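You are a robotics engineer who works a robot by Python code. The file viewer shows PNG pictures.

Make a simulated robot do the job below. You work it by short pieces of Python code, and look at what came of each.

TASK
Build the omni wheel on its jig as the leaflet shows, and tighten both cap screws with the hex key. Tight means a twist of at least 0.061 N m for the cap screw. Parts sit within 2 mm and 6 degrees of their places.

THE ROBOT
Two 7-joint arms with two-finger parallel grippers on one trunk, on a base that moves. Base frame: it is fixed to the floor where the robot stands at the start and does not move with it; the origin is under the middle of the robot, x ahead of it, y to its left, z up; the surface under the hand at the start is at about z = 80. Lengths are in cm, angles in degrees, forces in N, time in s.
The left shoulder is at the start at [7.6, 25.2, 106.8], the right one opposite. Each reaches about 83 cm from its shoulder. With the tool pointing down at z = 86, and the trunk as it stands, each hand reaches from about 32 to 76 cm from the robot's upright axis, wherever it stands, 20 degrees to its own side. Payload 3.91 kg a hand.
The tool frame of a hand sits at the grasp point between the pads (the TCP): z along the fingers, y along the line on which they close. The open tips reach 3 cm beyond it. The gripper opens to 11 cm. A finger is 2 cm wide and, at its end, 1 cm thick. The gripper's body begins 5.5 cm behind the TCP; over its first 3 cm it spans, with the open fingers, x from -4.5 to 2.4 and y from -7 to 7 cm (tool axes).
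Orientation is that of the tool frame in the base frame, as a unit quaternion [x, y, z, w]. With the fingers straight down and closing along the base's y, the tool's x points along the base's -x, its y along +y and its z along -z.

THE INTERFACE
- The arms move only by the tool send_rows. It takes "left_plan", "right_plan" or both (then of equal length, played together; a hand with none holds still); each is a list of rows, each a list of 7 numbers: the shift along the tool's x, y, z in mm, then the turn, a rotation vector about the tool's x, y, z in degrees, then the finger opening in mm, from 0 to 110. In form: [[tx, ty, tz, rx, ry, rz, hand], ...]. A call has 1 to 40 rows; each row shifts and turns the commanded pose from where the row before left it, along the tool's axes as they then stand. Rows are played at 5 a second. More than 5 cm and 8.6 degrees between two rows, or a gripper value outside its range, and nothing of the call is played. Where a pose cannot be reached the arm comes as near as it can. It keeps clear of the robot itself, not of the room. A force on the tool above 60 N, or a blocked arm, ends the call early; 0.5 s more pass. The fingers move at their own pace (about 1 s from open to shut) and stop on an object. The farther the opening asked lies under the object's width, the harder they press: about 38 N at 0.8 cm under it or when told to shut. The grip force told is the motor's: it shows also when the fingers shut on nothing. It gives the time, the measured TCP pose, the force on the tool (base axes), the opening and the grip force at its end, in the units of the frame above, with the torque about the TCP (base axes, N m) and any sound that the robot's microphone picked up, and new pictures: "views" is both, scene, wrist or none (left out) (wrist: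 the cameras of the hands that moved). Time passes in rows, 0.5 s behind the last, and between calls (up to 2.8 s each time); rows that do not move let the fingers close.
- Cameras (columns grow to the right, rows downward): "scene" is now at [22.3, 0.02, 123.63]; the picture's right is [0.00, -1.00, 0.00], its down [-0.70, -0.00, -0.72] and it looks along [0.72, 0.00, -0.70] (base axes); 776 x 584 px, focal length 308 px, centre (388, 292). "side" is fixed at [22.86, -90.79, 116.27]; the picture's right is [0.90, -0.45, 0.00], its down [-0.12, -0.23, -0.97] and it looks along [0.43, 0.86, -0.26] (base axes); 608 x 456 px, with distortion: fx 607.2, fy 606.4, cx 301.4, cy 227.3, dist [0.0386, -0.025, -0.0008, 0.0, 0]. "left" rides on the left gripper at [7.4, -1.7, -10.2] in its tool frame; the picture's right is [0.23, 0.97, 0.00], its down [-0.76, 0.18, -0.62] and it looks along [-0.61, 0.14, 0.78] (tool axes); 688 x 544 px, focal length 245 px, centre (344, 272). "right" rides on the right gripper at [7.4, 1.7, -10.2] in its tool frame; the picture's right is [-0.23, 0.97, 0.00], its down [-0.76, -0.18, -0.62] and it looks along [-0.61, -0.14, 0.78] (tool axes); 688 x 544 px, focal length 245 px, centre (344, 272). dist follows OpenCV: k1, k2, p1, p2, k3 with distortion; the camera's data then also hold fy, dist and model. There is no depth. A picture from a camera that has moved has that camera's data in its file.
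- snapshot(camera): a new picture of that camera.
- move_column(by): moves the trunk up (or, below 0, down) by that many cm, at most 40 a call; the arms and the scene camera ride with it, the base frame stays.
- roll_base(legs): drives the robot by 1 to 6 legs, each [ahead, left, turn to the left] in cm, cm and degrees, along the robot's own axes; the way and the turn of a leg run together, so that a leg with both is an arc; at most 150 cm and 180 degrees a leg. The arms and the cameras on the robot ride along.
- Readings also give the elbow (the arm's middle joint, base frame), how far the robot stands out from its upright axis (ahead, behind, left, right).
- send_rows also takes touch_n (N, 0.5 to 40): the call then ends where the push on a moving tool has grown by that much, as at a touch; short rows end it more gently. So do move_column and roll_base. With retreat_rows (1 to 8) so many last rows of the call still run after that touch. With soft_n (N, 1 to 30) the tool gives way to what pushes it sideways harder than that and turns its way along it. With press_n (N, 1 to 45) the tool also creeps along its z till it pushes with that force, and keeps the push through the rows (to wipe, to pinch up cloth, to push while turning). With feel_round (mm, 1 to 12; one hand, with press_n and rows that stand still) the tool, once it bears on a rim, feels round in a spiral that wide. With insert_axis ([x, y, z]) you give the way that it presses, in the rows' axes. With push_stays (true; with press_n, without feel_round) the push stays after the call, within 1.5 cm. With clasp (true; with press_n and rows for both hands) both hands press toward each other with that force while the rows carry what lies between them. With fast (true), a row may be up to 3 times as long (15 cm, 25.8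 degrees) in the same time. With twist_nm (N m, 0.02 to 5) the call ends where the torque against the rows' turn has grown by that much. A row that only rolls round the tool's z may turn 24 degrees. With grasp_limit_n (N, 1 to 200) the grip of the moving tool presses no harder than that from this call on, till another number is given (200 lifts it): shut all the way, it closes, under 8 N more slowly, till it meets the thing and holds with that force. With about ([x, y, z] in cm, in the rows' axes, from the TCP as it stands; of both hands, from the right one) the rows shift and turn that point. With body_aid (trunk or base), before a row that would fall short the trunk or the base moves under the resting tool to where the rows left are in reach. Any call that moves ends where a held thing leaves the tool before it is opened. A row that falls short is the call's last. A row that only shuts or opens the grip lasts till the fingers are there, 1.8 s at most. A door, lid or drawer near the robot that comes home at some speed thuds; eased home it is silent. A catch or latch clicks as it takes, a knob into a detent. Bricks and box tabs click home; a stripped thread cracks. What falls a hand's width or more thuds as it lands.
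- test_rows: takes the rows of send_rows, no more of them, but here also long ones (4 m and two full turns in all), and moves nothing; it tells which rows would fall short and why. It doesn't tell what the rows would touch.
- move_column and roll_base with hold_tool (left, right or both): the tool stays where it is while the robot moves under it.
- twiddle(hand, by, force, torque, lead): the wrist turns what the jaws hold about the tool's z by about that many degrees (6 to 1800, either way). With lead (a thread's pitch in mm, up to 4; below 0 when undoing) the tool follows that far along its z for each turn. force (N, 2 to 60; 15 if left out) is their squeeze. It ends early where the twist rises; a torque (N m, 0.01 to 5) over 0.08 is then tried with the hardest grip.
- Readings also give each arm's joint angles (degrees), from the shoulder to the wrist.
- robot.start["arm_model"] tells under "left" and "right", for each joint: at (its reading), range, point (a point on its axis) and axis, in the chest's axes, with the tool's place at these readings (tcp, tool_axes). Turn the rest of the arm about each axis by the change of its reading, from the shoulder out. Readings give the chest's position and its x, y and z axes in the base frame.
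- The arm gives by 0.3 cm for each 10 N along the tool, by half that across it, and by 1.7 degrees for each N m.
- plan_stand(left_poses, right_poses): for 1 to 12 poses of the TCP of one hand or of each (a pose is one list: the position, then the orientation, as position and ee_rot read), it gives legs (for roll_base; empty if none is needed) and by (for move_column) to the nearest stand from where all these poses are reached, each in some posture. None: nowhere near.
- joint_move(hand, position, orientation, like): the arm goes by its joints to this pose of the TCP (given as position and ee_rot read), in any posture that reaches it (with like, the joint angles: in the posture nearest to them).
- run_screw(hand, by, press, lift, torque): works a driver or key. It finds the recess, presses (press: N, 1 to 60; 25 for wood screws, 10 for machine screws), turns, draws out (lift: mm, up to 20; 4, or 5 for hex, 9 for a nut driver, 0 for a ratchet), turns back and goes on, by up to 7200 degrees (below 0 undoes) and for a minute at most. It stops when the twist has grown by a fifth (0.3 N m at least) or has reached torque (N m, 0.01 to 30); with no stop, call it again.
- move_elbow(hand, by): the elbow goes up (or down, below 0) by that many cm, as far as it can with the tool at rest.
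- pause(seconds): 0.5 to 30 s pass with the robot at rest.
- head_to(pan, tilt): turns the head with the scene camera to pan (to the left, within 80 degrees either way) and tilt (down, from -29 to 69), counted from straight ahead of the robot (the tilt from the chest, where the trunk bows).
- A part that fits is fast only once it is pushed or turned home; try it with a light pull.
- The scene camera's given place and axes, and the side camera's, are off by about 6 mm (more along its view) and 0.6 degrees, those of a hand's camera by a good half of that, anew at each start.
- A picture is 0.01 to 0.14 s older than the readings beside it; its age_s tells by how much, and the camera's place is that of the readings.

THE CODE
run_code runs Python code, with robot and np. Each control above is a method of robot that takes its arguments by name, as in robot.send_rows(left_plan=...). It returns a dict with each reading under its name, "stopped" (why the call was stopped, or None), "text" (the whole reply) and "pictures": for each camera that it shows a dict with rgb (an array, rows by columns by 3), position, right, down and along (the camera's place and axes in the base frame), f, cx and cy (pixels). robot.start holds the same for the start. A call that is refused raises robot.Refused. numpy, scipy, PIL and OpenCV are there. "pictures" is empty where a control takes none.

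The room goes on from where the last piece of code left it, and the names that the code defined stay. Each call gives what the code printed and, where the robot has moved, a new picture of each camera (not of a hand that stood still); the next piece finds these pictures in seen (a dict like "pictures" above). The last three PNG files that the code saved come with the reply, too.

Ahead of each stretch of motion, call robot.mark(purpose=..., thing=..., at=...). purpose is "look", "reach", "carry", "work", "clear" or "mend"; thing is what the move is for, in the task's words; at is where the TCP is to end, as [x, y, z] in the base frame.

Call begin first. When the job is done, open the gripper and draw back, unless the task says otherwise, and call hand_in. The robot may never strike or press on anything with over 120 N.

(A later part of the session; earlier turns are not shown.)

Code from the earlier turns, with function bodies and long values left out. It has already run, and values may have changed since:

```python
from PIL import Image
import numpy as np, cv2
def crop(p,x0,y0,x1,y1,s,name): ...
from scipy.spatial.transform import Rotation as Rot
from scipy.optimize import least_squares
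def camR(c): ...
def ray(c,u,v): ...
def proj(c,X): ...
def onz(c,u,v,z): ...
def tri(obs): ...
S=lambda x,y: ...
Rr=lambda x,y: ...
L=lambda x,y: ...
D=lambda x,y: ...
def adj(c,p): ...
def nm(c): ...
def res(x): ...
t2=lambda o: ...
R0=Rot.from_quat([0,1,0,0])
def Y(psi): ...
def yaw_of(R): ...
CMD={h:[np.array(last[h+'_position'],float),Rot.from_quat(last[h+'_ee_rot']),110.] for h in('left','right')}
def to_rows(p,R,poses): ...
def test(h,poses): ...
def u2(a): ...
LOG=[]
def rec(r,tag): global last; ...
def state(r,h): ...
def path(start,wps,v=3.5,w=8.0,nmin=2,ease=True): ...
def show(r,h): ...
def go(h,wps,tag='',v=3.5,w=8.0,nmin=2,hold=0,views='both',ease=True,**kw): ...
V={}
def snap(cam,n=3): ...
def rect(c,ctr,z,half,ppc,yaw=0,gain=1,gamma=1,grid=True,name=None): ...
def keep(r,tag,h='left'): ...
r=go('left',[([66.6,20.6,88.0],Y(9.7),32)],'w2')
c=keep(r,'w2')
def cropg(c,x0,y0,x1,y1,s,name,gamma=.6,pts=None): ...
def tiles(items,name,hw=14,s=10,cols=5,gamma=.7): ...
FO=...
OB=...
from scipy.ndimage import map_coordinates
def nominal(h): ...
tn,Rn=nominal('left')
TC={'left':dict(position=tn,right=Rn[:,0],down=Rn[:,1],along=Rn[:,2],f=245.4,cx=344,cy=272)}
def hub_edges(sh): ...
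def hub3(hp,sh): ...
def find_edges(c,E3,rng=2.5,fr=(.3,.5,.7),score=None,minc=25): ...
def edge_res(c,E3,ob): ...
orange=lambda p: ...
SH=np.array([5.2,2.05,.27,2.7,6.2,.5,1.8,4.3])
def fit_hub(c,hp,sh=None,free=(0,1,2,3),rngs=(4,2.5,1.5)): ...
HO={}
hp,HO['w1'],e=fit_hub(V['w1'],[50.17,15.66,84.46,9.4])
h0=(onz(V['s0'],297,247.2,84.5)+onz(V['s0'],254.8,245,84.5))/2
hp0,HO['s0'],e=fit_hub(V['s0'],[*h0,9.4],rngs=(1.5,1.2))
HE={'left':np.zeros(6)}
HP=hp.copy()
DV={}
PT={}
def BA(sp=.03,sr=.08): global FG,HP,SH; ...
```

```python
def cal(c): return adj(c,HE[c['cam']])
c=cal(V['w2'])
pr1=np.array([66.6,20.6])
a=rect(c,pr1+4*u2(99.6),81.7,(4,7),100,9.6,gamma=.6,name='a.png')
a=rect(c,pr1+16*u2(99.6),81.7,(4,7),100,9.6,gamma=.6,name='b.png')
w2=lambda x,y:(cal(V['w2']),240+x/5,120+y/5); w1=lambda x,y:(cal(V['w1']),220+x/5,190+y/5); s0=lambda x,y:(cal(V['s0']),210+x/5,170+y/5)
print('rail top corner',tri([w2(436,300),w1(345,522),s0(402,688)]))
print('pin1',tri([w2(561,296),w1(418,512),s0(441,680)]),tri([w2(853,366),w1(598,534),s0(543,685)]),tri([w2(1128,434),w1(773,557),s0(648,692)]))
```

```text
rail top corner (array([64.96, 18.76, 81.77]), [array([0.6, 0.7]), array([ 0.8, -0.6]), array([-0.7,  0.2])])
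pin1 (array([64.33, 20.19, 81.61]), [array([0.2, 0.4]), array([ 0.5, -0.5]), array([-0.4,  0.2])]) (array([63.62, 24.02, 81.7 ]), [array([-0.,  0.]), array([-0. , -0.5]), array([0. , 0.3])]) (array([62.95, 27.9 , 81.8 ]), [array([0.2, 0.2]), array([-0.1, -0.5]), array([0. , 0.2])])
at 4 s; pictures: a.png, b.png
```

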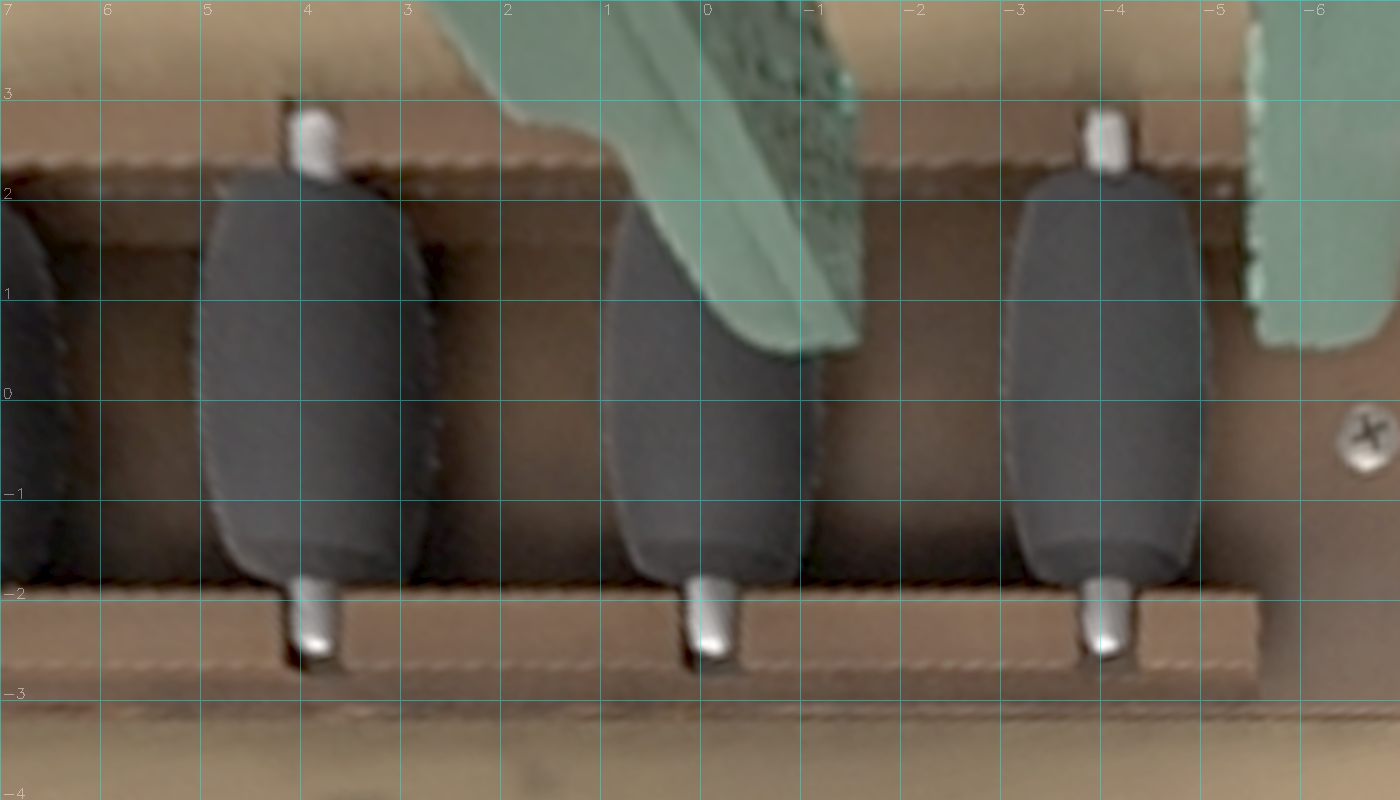

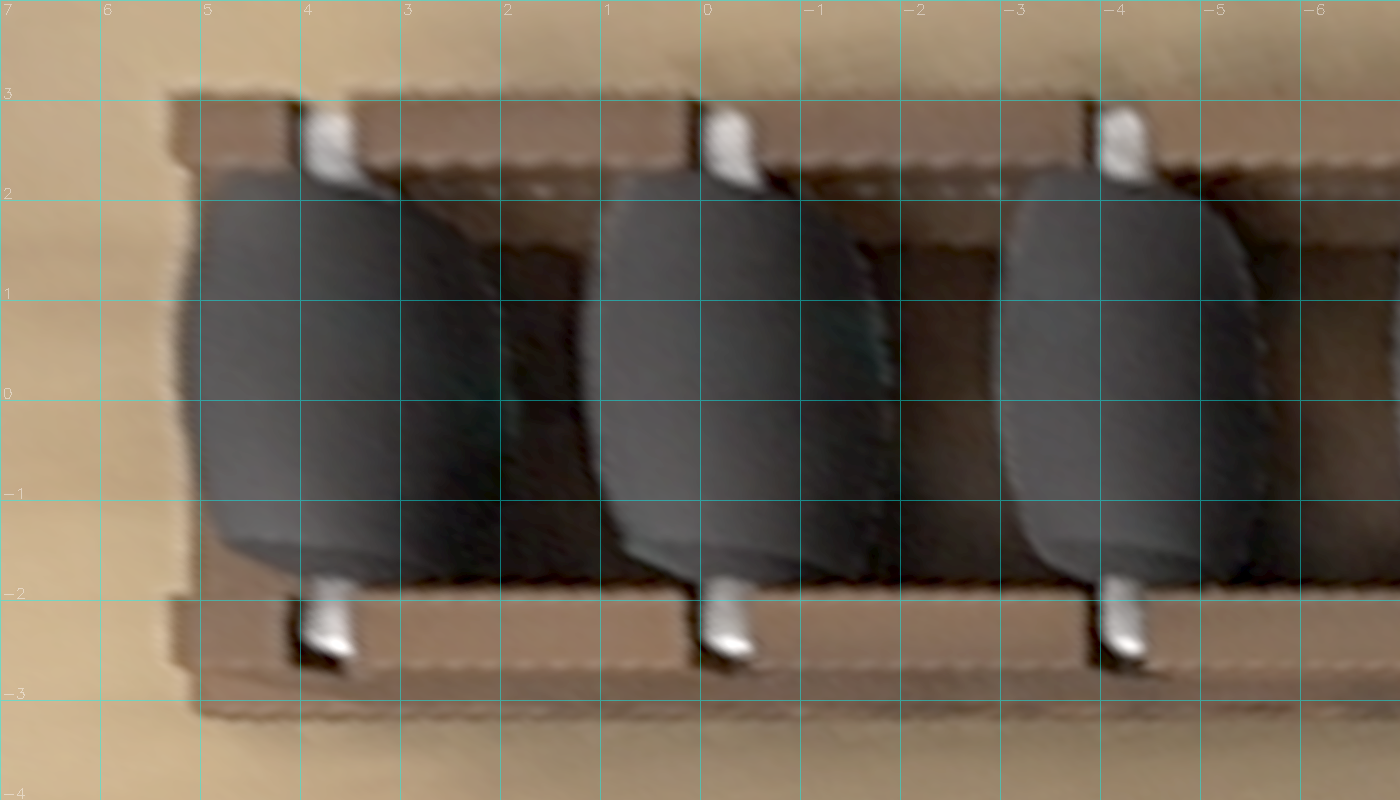

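```python
RY=9.6
RP=[pr1+.25*u2(RY)+(-.04+3.99*k)*u2(RY+90) for k in range(6)]
ZP=84.05
def grip(h,g,tag='',n=1,views='wrist',**kw):
    r=robot.send_rows(**{h+'_plan':[[0,0,0,0,0,0,g]]*n},views=views,**kw); CMD[h][2]=float(g); rec(r,tag); show(r,h); return r
robot.mark(purpose='reach',thing='first roller',at=[*map(float,RP[0]),ZP])
r=go('left',[([*RP[0],ZP+.05],Y(RY),32)],'p1',v=1.2,touch_n=8)
keep(r,'p1')
if not r['stopped']:
    r=grip('left',0,'g1',grasp_limit_n=18); c=keep(r,'g1')
    Image.fromarray(np.hstack([cropg(V[t],280,170,420,320,5,None) for t in('p1','g1')])).save('a.png')
```

```text
t=5.4 left p=[66.88 20.62 84.17] yaw=9.64 dp=[0.03 0.02 0.07] drot=[-0.01  0.11  0.04] F=[0.5, 0.5, 0.2] T=[-0.01, 0.02, 0.01] w=3.08 gf=0.0 stop=None
   joints=[116.1, 21.8, -85.0, 54.8, 84.0, -89.3, 42.5] chest=[5.96, -0.1, 107.97]
t=6.7 left p=[66.88 20.61 84.18] yaw=9.64 dp=[0.03 0.01 0.08] drot=[-0.01  0.11  0.04] F=[0.3, -0.2, 0.3] T=[0.02, -0.02, -0.02] w=1.95 gf=18.9 stop=None
   joints=[116.0, 21.8, -84.9, 54.8, 84.0, -89.3, 42.5] chest=[5.95, -0.1, 107.97]
at 7 s; pictures: scene, left, side, a.png
```

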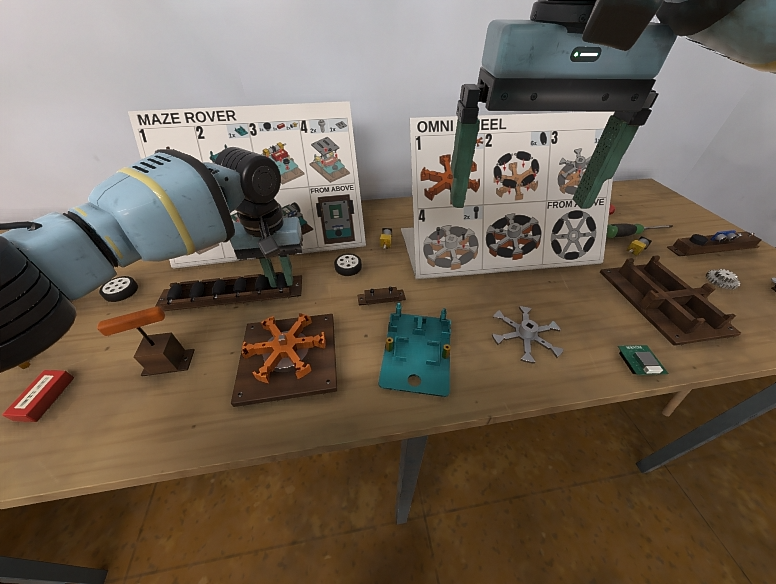

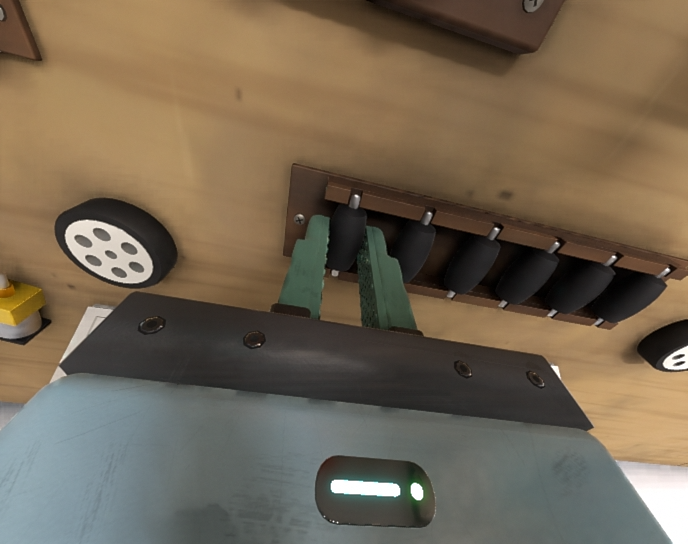

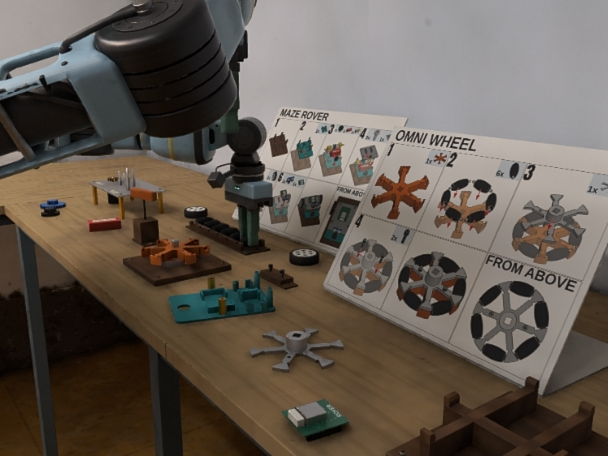

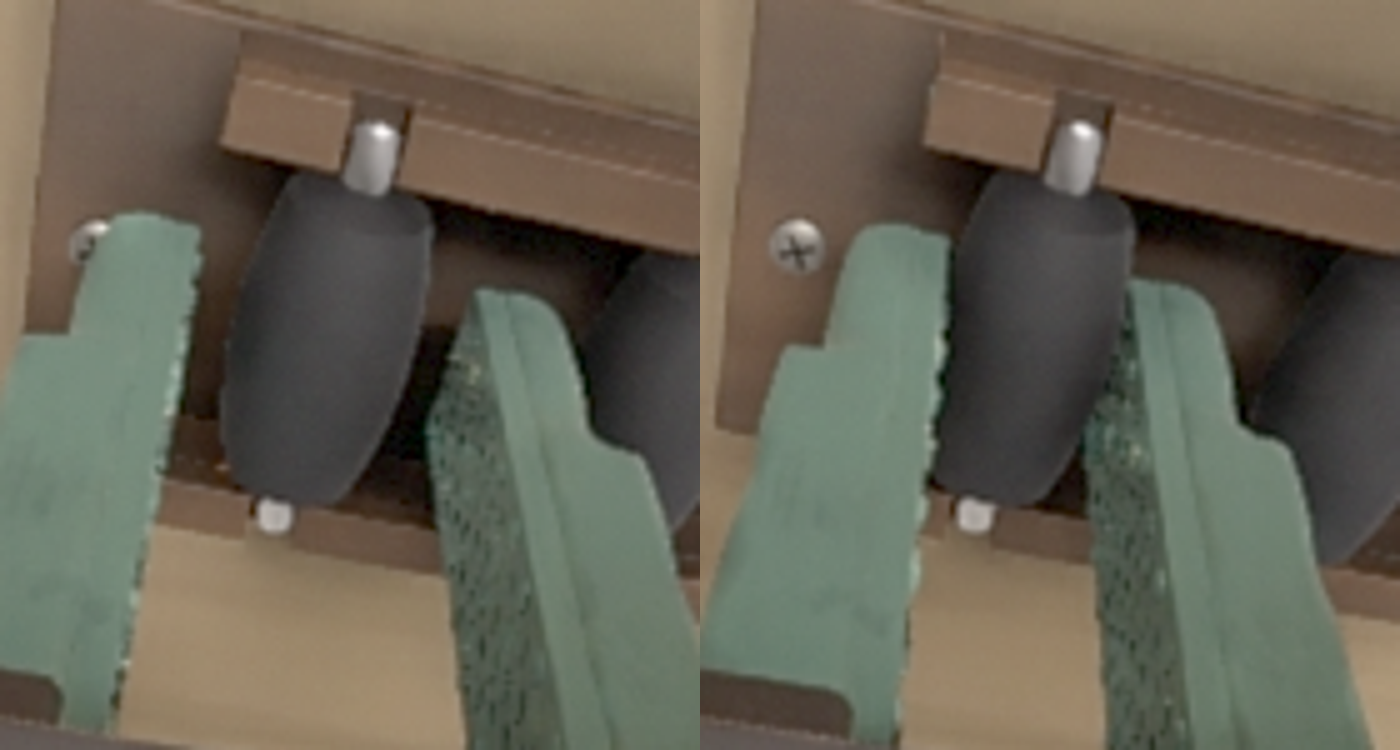

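```python
def seat(k): return HP[:2]+SH[0]*u2(HP[3]+60*k)
PSI={0:-90,3:-90,1:-30,4:-30,2:30,5:30}
k=0; s_=seat(k); psi=HP[3]+PSI[k]
robot.mark(purpose='carry',thing='first roller',at=[*map(float,s_),86.3])
r=go('left',[([*RP[0],86.6],Y(RY),0),([*(RP[0]*.55+s_*.45),89.2],Y(RY*.55+psi*.45),0),([*s_,88.5],Y(psi),0),([*s_,87.6],Y(psi),0)],'h1',v=2.5)
c=keep(r,'h1')
_=cropg(c,180,100,500,330,4,'a.png',gamma=.7)
hp,ob,e=fit_hub(cal(c),HP); print(hp,len(ob),e,HP)
```

```text
t=9.9 left p=[55.5  16.55 87.66] yaw=-80.67 dp=[ 0.01 -0.05  0.06] drot=[-0.09  0.07 -0.25] F=[-0.3, -0.1, 0.0] T=[-0.01, -0.01, 0.03] w=1.95 gf=18.3 stop=None
   joints=[118.9, 33.8, -86.0, 92.5, 87.8, -92.4, -22.1] chest=[6.06, 0.05, 107.74]
[50.45 15.71 83.86  9.57] 233 0.13788848133898357 [50.38 15.73 83.91  9.58]
at 10 s; pictures: scene, left, side, a.png
```

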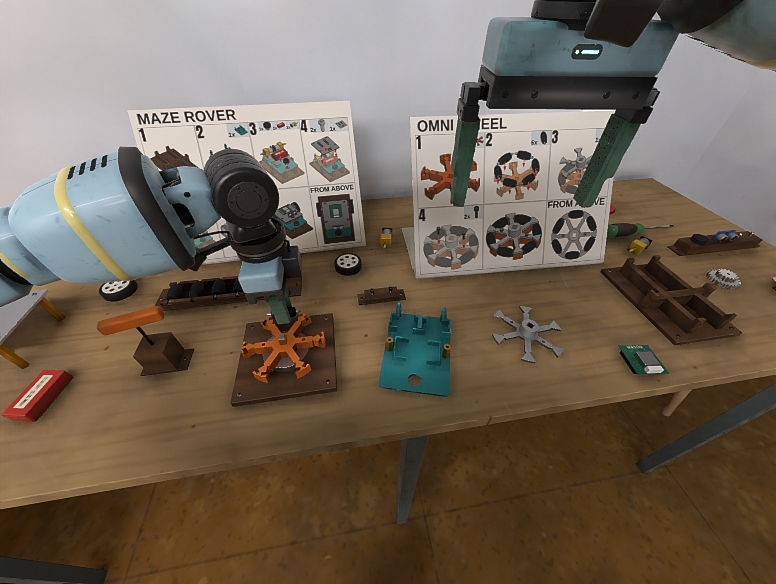

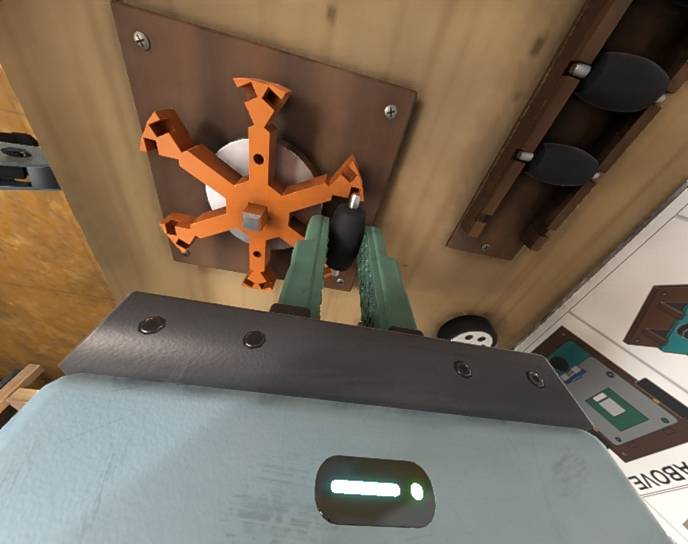

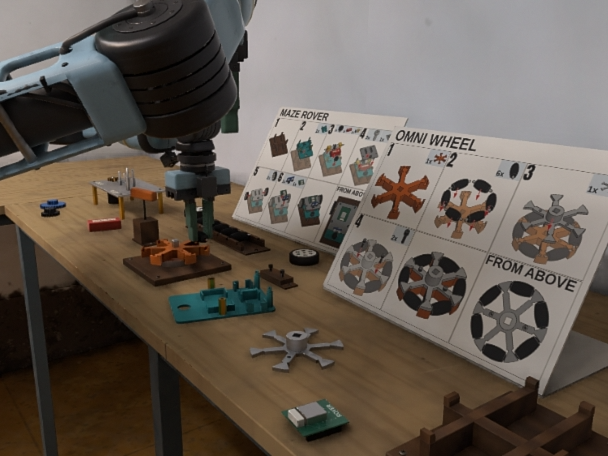

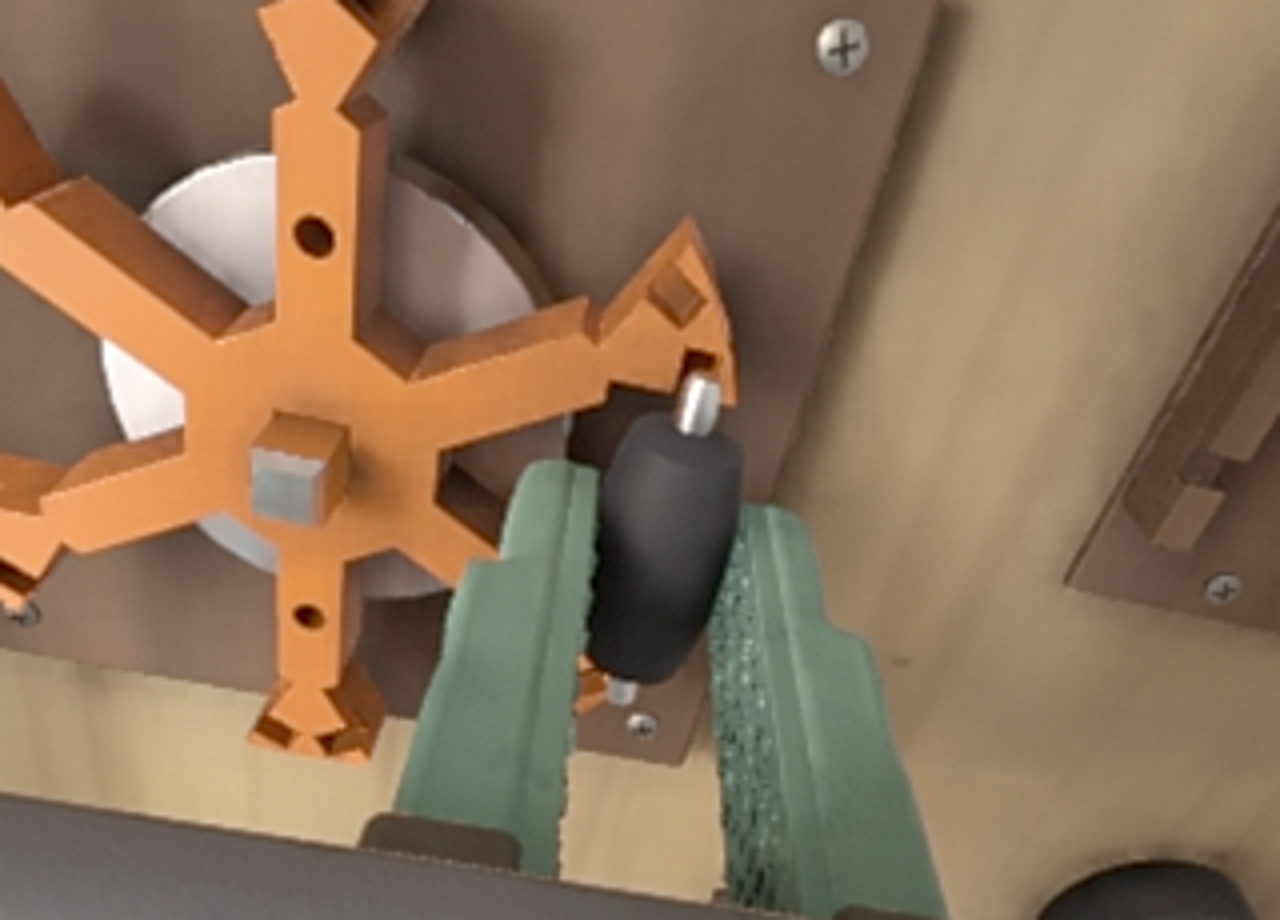

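```python
HO['h1']=ob
OB['jFL'].update(h1=(390.6,111.9)); OB['jNL'].update(h1=(140.8,40.8)); OB['jFR'].update(h1=(340.2,281.7)); OB['holeL'].update(h1=(258.6,159.1)); OB['holeR'].update(h1=(257.1,254.1))
OB['rs'].update(h1=(486.0,247.7),g1=(299.4,219.9)); OB['rc'].update(h1=(446.3,245.6),g1=(291.6,163.5)); OB['k1'].update(h1=(538,45.5),g1=(506,194.6)); OB['k3'].update(h1=(405.3,265.4),g1=(238.6,94))
OB['bc'].update(g1=(42.3,61.5))
OB['rail']={'w2':(240+436/5,120+300/5),'g1':(280+222/5,170+143/5),'h1':(180+1188/4,100+550/4)}
OB['rail2']={'w2':(240+527/5,120+324/5),'g1':(280+341/5,170+172/5),'h1':(180+1225/4,100+491/4)}
OB['pinN']={'w2':(352.2,179.4),'g1':(280+379/5,170+143/5)}
tiles([(V[t],*uv,k+t) for k in OB for t,uv in OB[k].items() if t in('h1','g1') or k in('rail','rail2','pinN')],'b.png',cols=7,hw=10,s=10)
del OB['pinN']
BA()
```

```text
he [ 0.06 -0.1   0.55  0.15 -0.18 -0.3 ] sd [0.02 0.04 0.06 0.07 0.08 0.08]
hub [50.42 15.72 83.89  9.59] [0.03 0.02 0.07 0.09] [5.2  2.05 0.27 2.73 6.23 0.51 1.8  4.3 ]
fg [0.99 0.08 2.98] rms [np.float64(0.22), np.float64(0.18), np.float64(0.32)]
g1 [-0.   -0.04  0.04  0.04 -0.03  0.03]
h1 [ 0.   -0.   -0.03 -0.01 -0.04 -0.04]
s0 [-0.01 -0.01 -0.01 -0.   -0.07  0.01]
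w1 [-0.01 -0.01  0.06  0.02  0.09  0.05]
w2 [ 0.    0.04 -0.07 -0.01  0.   -0.04]
{'jFL': array([55.57, 22.99, 81.26]), 'jNL': array([43.15, 20.88, 81.21]), 'jFR': array([57.63, 10.61, 81.33]), 'cFL': array([56.53, 24.34, 80.93]), 'holeL': array([49.9 , 18.67, 83.84]), 'holeR': array([50.9 , 12.75, 83.88]), 'bs': array([63.47,  4.62, 80.42]), 'rs': array([67.27, 17.87, 80.52]), 'rc': array([64.51, 16.6 , 80.07]), 'rc2': array([59.93, 43.09, 80.21]), 'k1': array([61.38, 28.39, 79.93]), 'k2': array([51.13, 25.38, 79.86]), 'k3': array([62.59, 13.49, 79.92]), 'bc': array([64.65,  5.67, 80.16]), 'rail': array([64.96, 18.71, 81.76]), 'rail2': array([64.76, 19.91, 81.78])}
at 10 s; pictures: b.png
```

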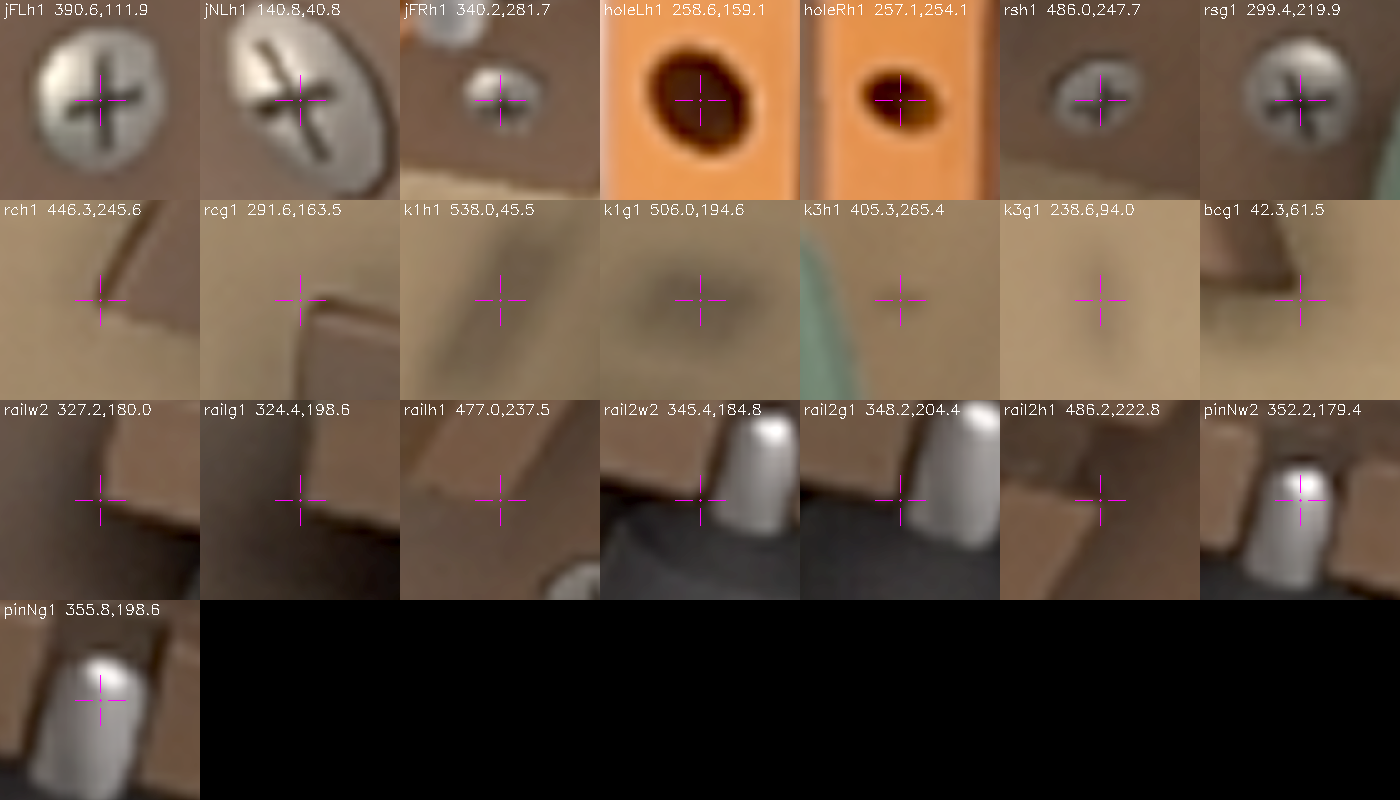

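```python
def toolcam(c):
    """camera in a frame at the TCP, z up, x ahead (tool turned back by R0)"""
    t=adj(TC[c['cam']],HE[c['cam']]); d=dict(t)
    for k in('position','right','down','along'): d[k]=R0.apply(t[k])
    d['rgb']=c['rgb']; return d
Image.fromarray(np.hstack([rect(toolcam(V[t]),[0,0],-z,(3.5,1.5),150,0,gamma=.6) for t,z in(('g1',2.41),('g1',2.62),('h1',2.62))])).save('a.png')
```

```text
at 10 s; pictures: a.png
```

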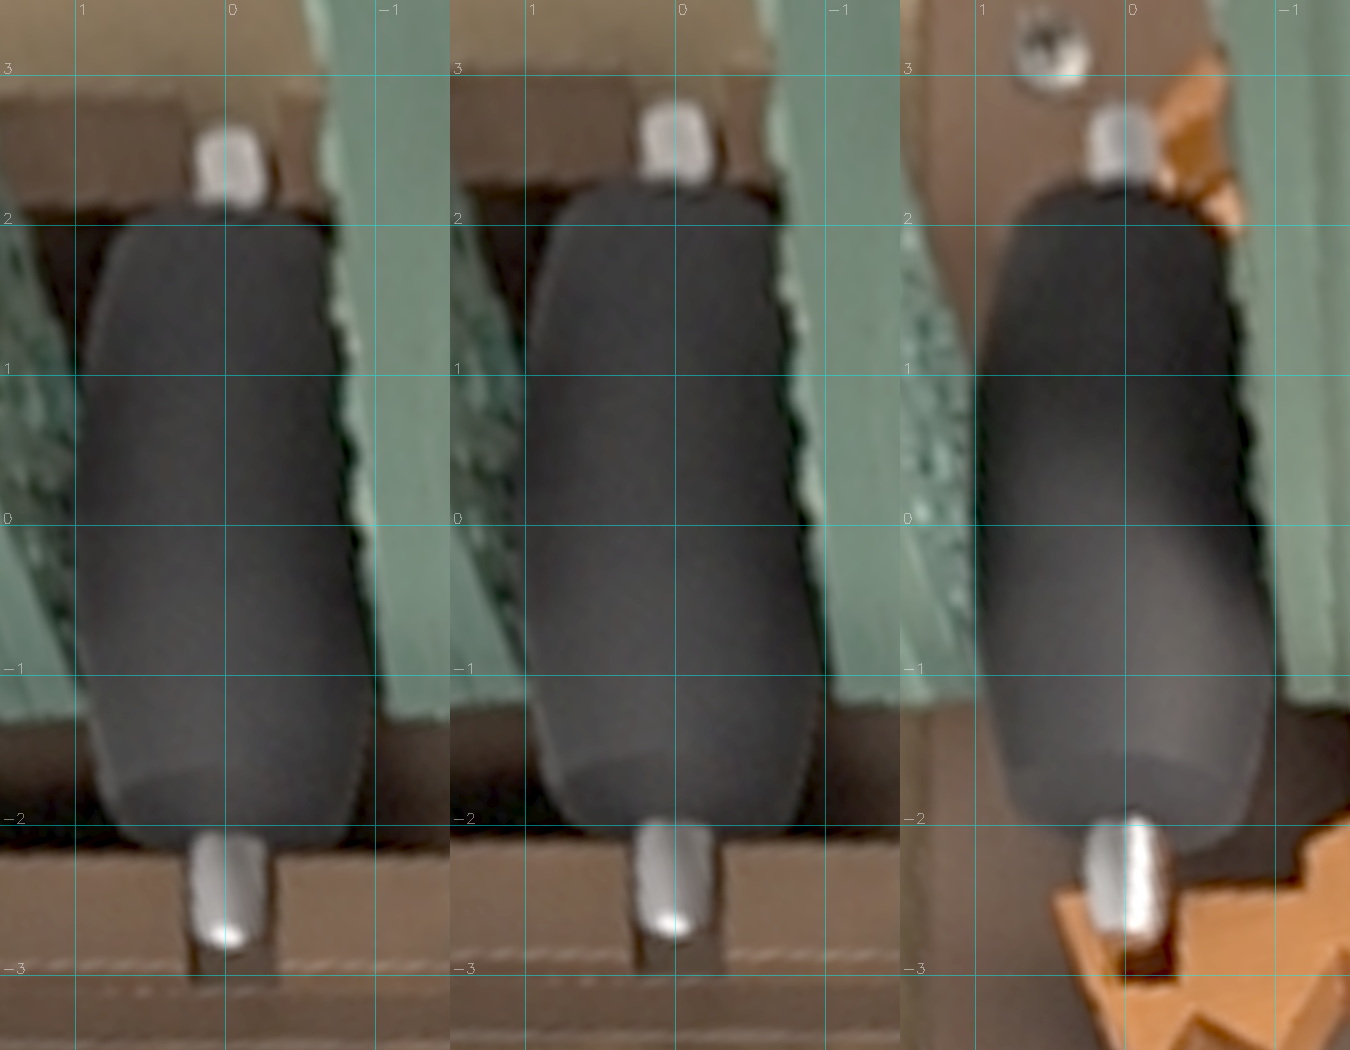

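```python
def seat_now(c,k,h='left'):
    hp,ob,e=fit_hub(cal(c),HP,rngs=(2.5,1.5)); hp2,ob,e2=fit_hub(cal(c),[hp[0],hp[1],HP[2],hp[3]],free=(0,1,3),rngs=(1.5,))
    p,R=state(c['r'],h)
    a=hp[:2]+SH[0]*u2(hp[3]+60*k); b=hp2[:2]+SH[0]*u2(hp2[3]+60*k)
    print('hub',hp,hp2,len(ob),round(e,2),'seat-tcp',a-p[:2],b-p[:2],seat(k)-p[:2])
    return (a+b+seat(k))/3-p[:2]
d=seat_now(V['h1'],0)
tgt=CMD['left'][0][:2]+d
r=go('left',[([*tgt,86.2],Y(HP[3]-90+.15),0)],'d1',v=.35,touch_n=5,views='wrist')
c=keep(r,'d1'); d=seat_now(c,0)
_=cropg(c,260,150,440,310,6,'a.png',gamma=.7)
```

```text
hub [50.43 15.71 83.86  9.56] [50.44 15.72 83.89  9.57] 229 0.12 seat-tcp [0.06 0.02] [0.07 0.03] [0.04 0.04]
t=11.2 left p=[55.6  16.7  86.28] yaw=-80.59 dp=[0.05 0.07 0.08] drot=[-0.09  0.07 -0.33] F=[-0.2, 0.4, -0.4] T=[0.02, 0.03, 0.03] w=1.95 gf=18.3 stop=None
   joints=[117.6, 33.7, -86.4, 92.2, 86.6, -91.3, -22.2] chest=[6.05, 0.05, 107.74]
hub [50.44 15.68 83.97  9.46] [50.42 15.65 83.89  9.44] 236 0.13 seat-tcp [-0.03 -0.16] [-0.05 -0.2 ] [-0.06 -0.11]
at 11 s; pictures: scene, left, side, a.png
```

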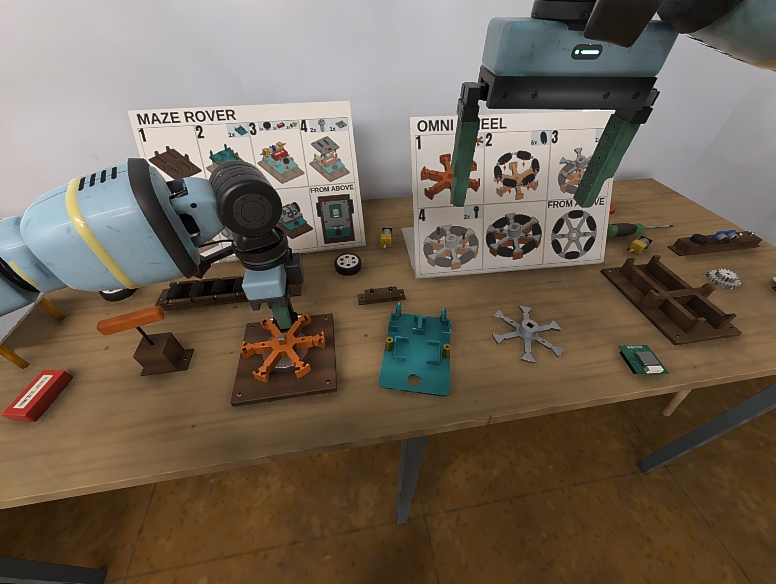

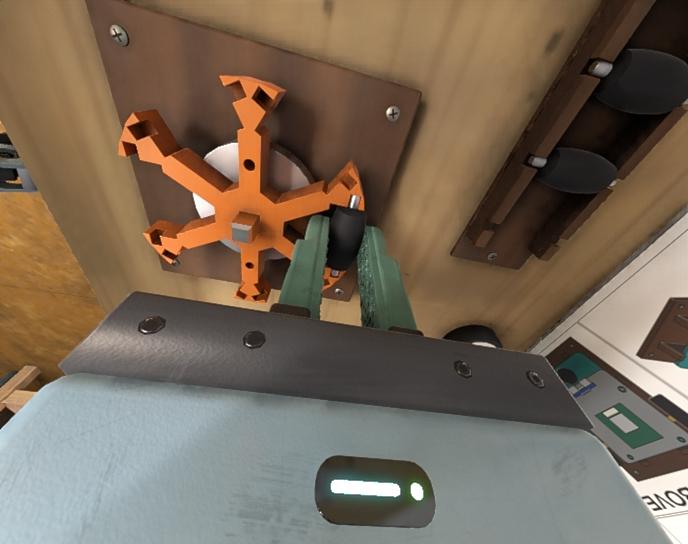

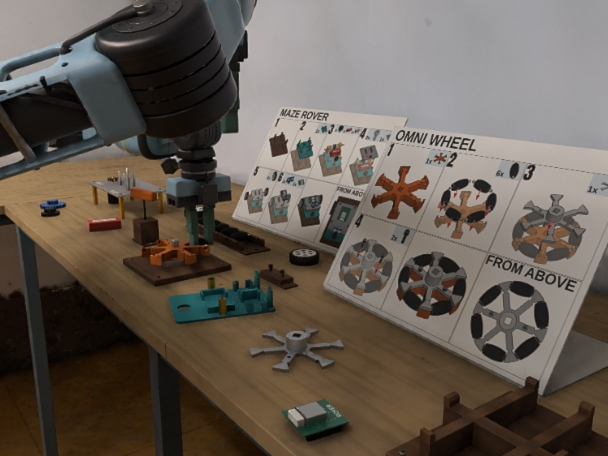

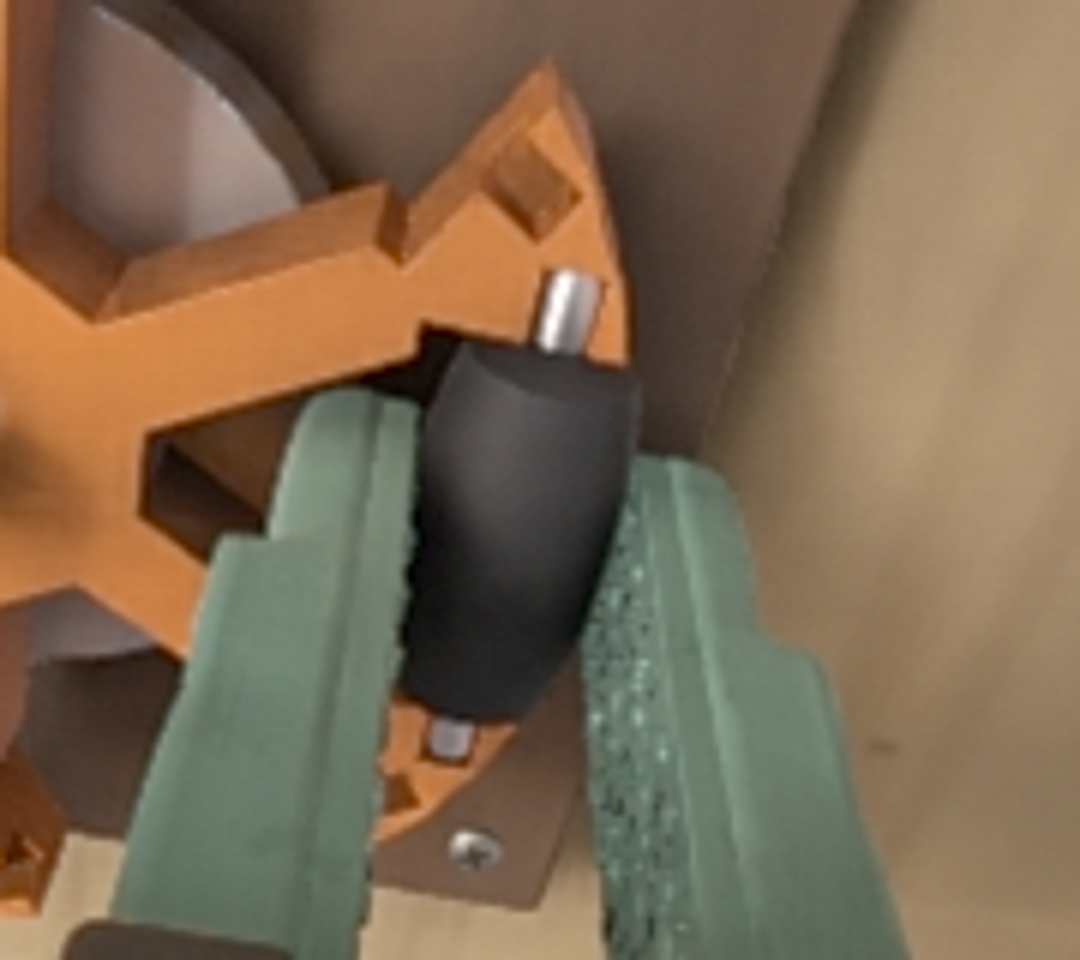

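```python
tgt=CMD['left'][0][:2]+d*.7
r=go('left',[([*tgt,85.95],CMD['left'][1],0)],'d1b',v=.15,touch_n=3,views='wrist')
c=keep(r,'d1b'); d=seat_now(c,0)
Image.fromarray(np.hstack([rect(toolcam(V[t]),[0,0],-z,(3.5,1.5),150,0,gamma=.6) for t,z in(('h1',2.62),('d1',2.62),('d1b',2.62))])).save('a.png')
```

```text
t=12.0 left p=[55.56 16.48 86.11] yaw=-80.59 dp=[ 0.05 -0.04  0.16] drot=[ 0.    0.   -0.33] F=[1.1, 0.7, 1.7] T=[0.06, 0.05, -0.03] w=1.95 gf=18.3 stop=None
   joints=[117.5, 33.6, -86.5, 92.3, 86.4, -91.2, -22.0] chest=[6.04, 0.05, 107.74]
hub [50.44 15.69 84.02  9.29] [50.42 15.67 83.89  9.3 ] 45 0.23 seat-tcp [0.02 0.05] [-0.01  0.03] [-0.02  0.11]
at 12 s; pictures: scene, side, a.png
```

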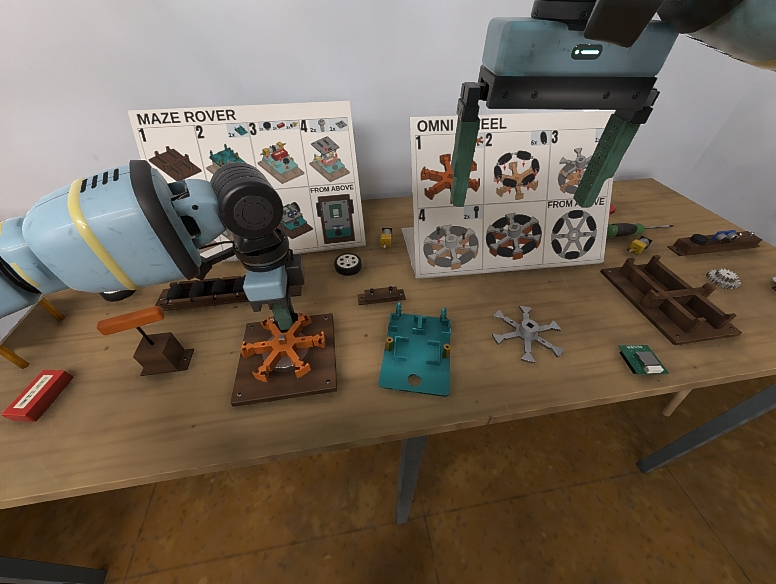

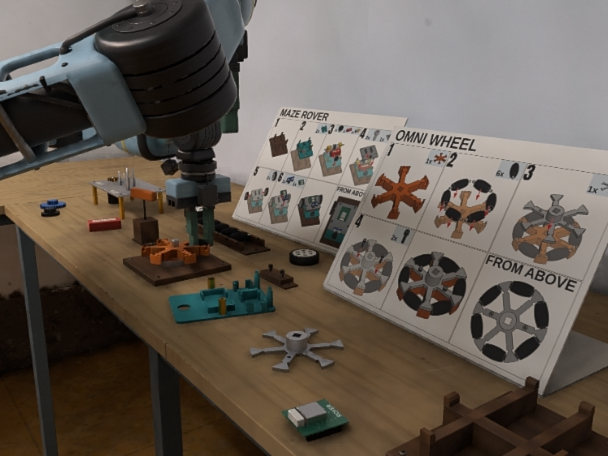

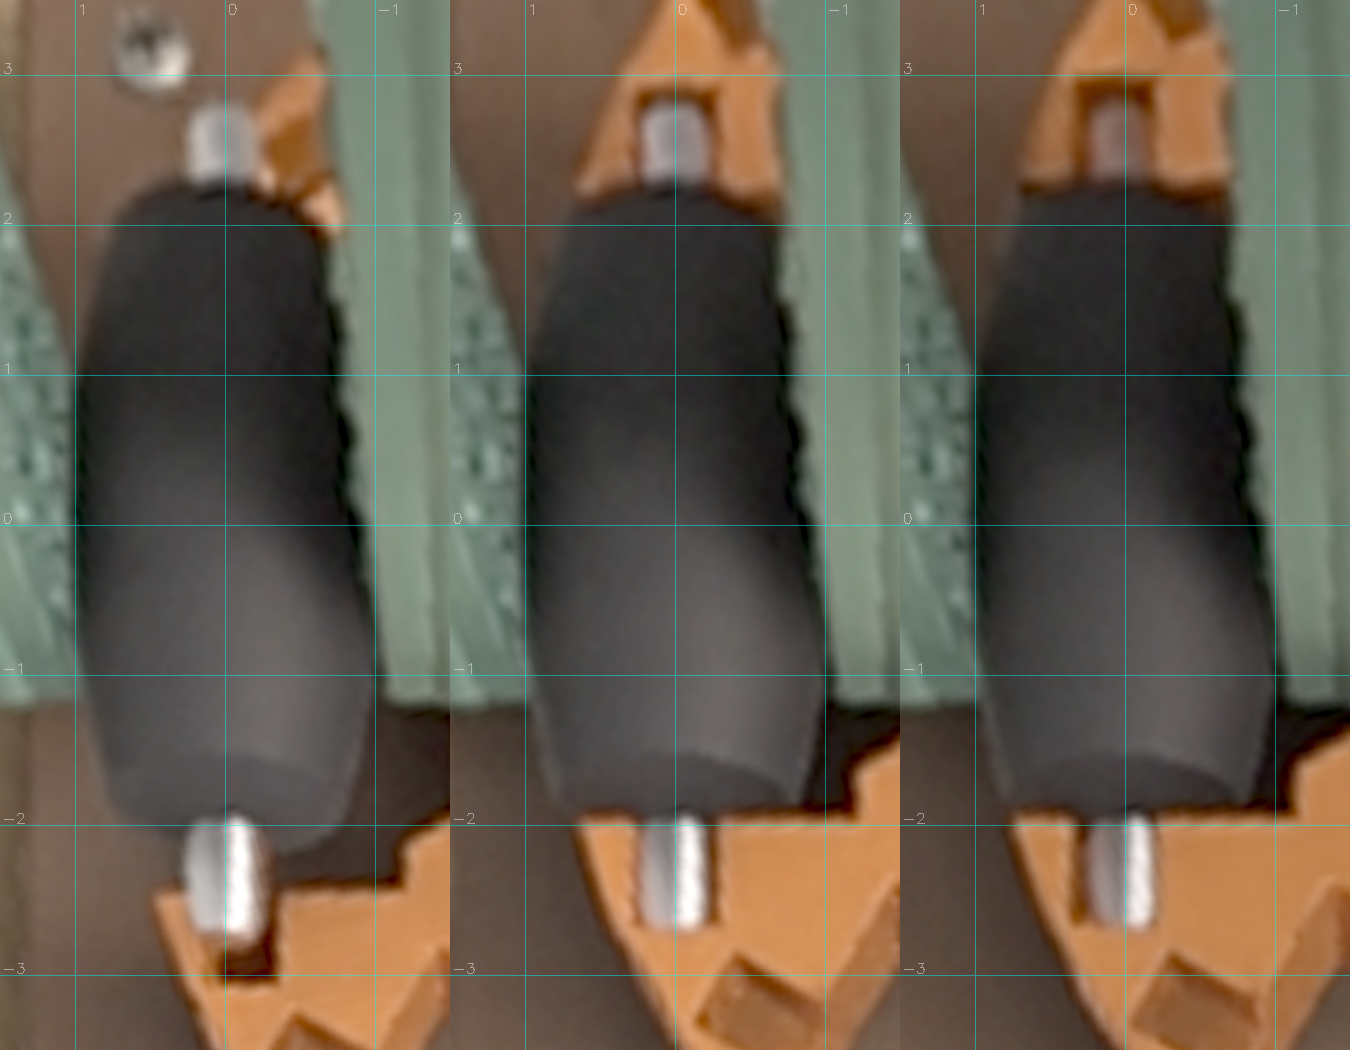

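```python
RP=[np.array([66.86,20.59])+3.995*k*u2(RY+90) for k in range(6)]
ORD=['first','second','third','fourth','fifth','sixth']
def send(h,poses,tag='',views='both',**kw):
    r=robot.send_rows(**{h+'_plan':to_rows(CMD[h][0],CMD[h][1],poses)},views=views,**kw)
    CMD[h]=list(poses[-1]); rec(r,tag); show(r,h)
    if r['stopped']: CMD[h][0]=state(r,h)[0]; print(r['text'])
    return r
def release(i):
    p,R,g=CMD['left']
    robot.mark(purpose='clear',thing=ORD[i]+' roller',at=[float(p[0]),float(p[1]),88.4])
    a=(p+[0,0,0],R,24.5)
    r=send('left',[a]+path(a,[([p[0],p[1],88.4],R,24.5)],v=1.2),f'rel{i}',views='wrist'); keep(r,f'rel{i}'); return r
def pick(i,zt=89.5):
    p,R,g=CMD['left']; psi=yaw_of(R)
    robot.mark(purpose='reach',thing=ORD[i]+' roller',at=[*map(float,RP[i]),84.15])
    r=go('left',[([*(p[:2]*.75+RP[i]*.25),zt],Y(psi*.72+RY*.28),31),([*RP[i],86.8],Y(RY),31),([*RP[i],84.15],Y(RY),31)],f'p{i}',v=3,views='none')
    assert not r['stopped'] and np.linalg.norm(r['left_force'])<3
    r=grip('left',0,f'g{i}_'); keep(r,f'g{i}_'); return r
r=release(0)
_=cropg(V['rel0'],180,100,500,330,4,'a.png',gamma=.7)
print(fit_hub(cal(V['rel0']),HP)[0])
```

```text
t=13.8 left p=[55.52 16.51 88.46] yaw=-80.67 dp=[ 0.01 -0.01  0.06] drot=[ 0.    0.   -0.41] F=[-0.6, 0.3, 0.1] T=[0.02, 0.01, -0.01] w=2.44 gf=0.2 stop=None
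   joints=[119.3, 33.6, -85.0, 92.4, 88.0, -93.7, -21.9] chest=[6.04, 0.05, 107.74]
[50.43 15.72 84.02  7.88]
at 14 s; pictures: scene, left, side, a.png
```

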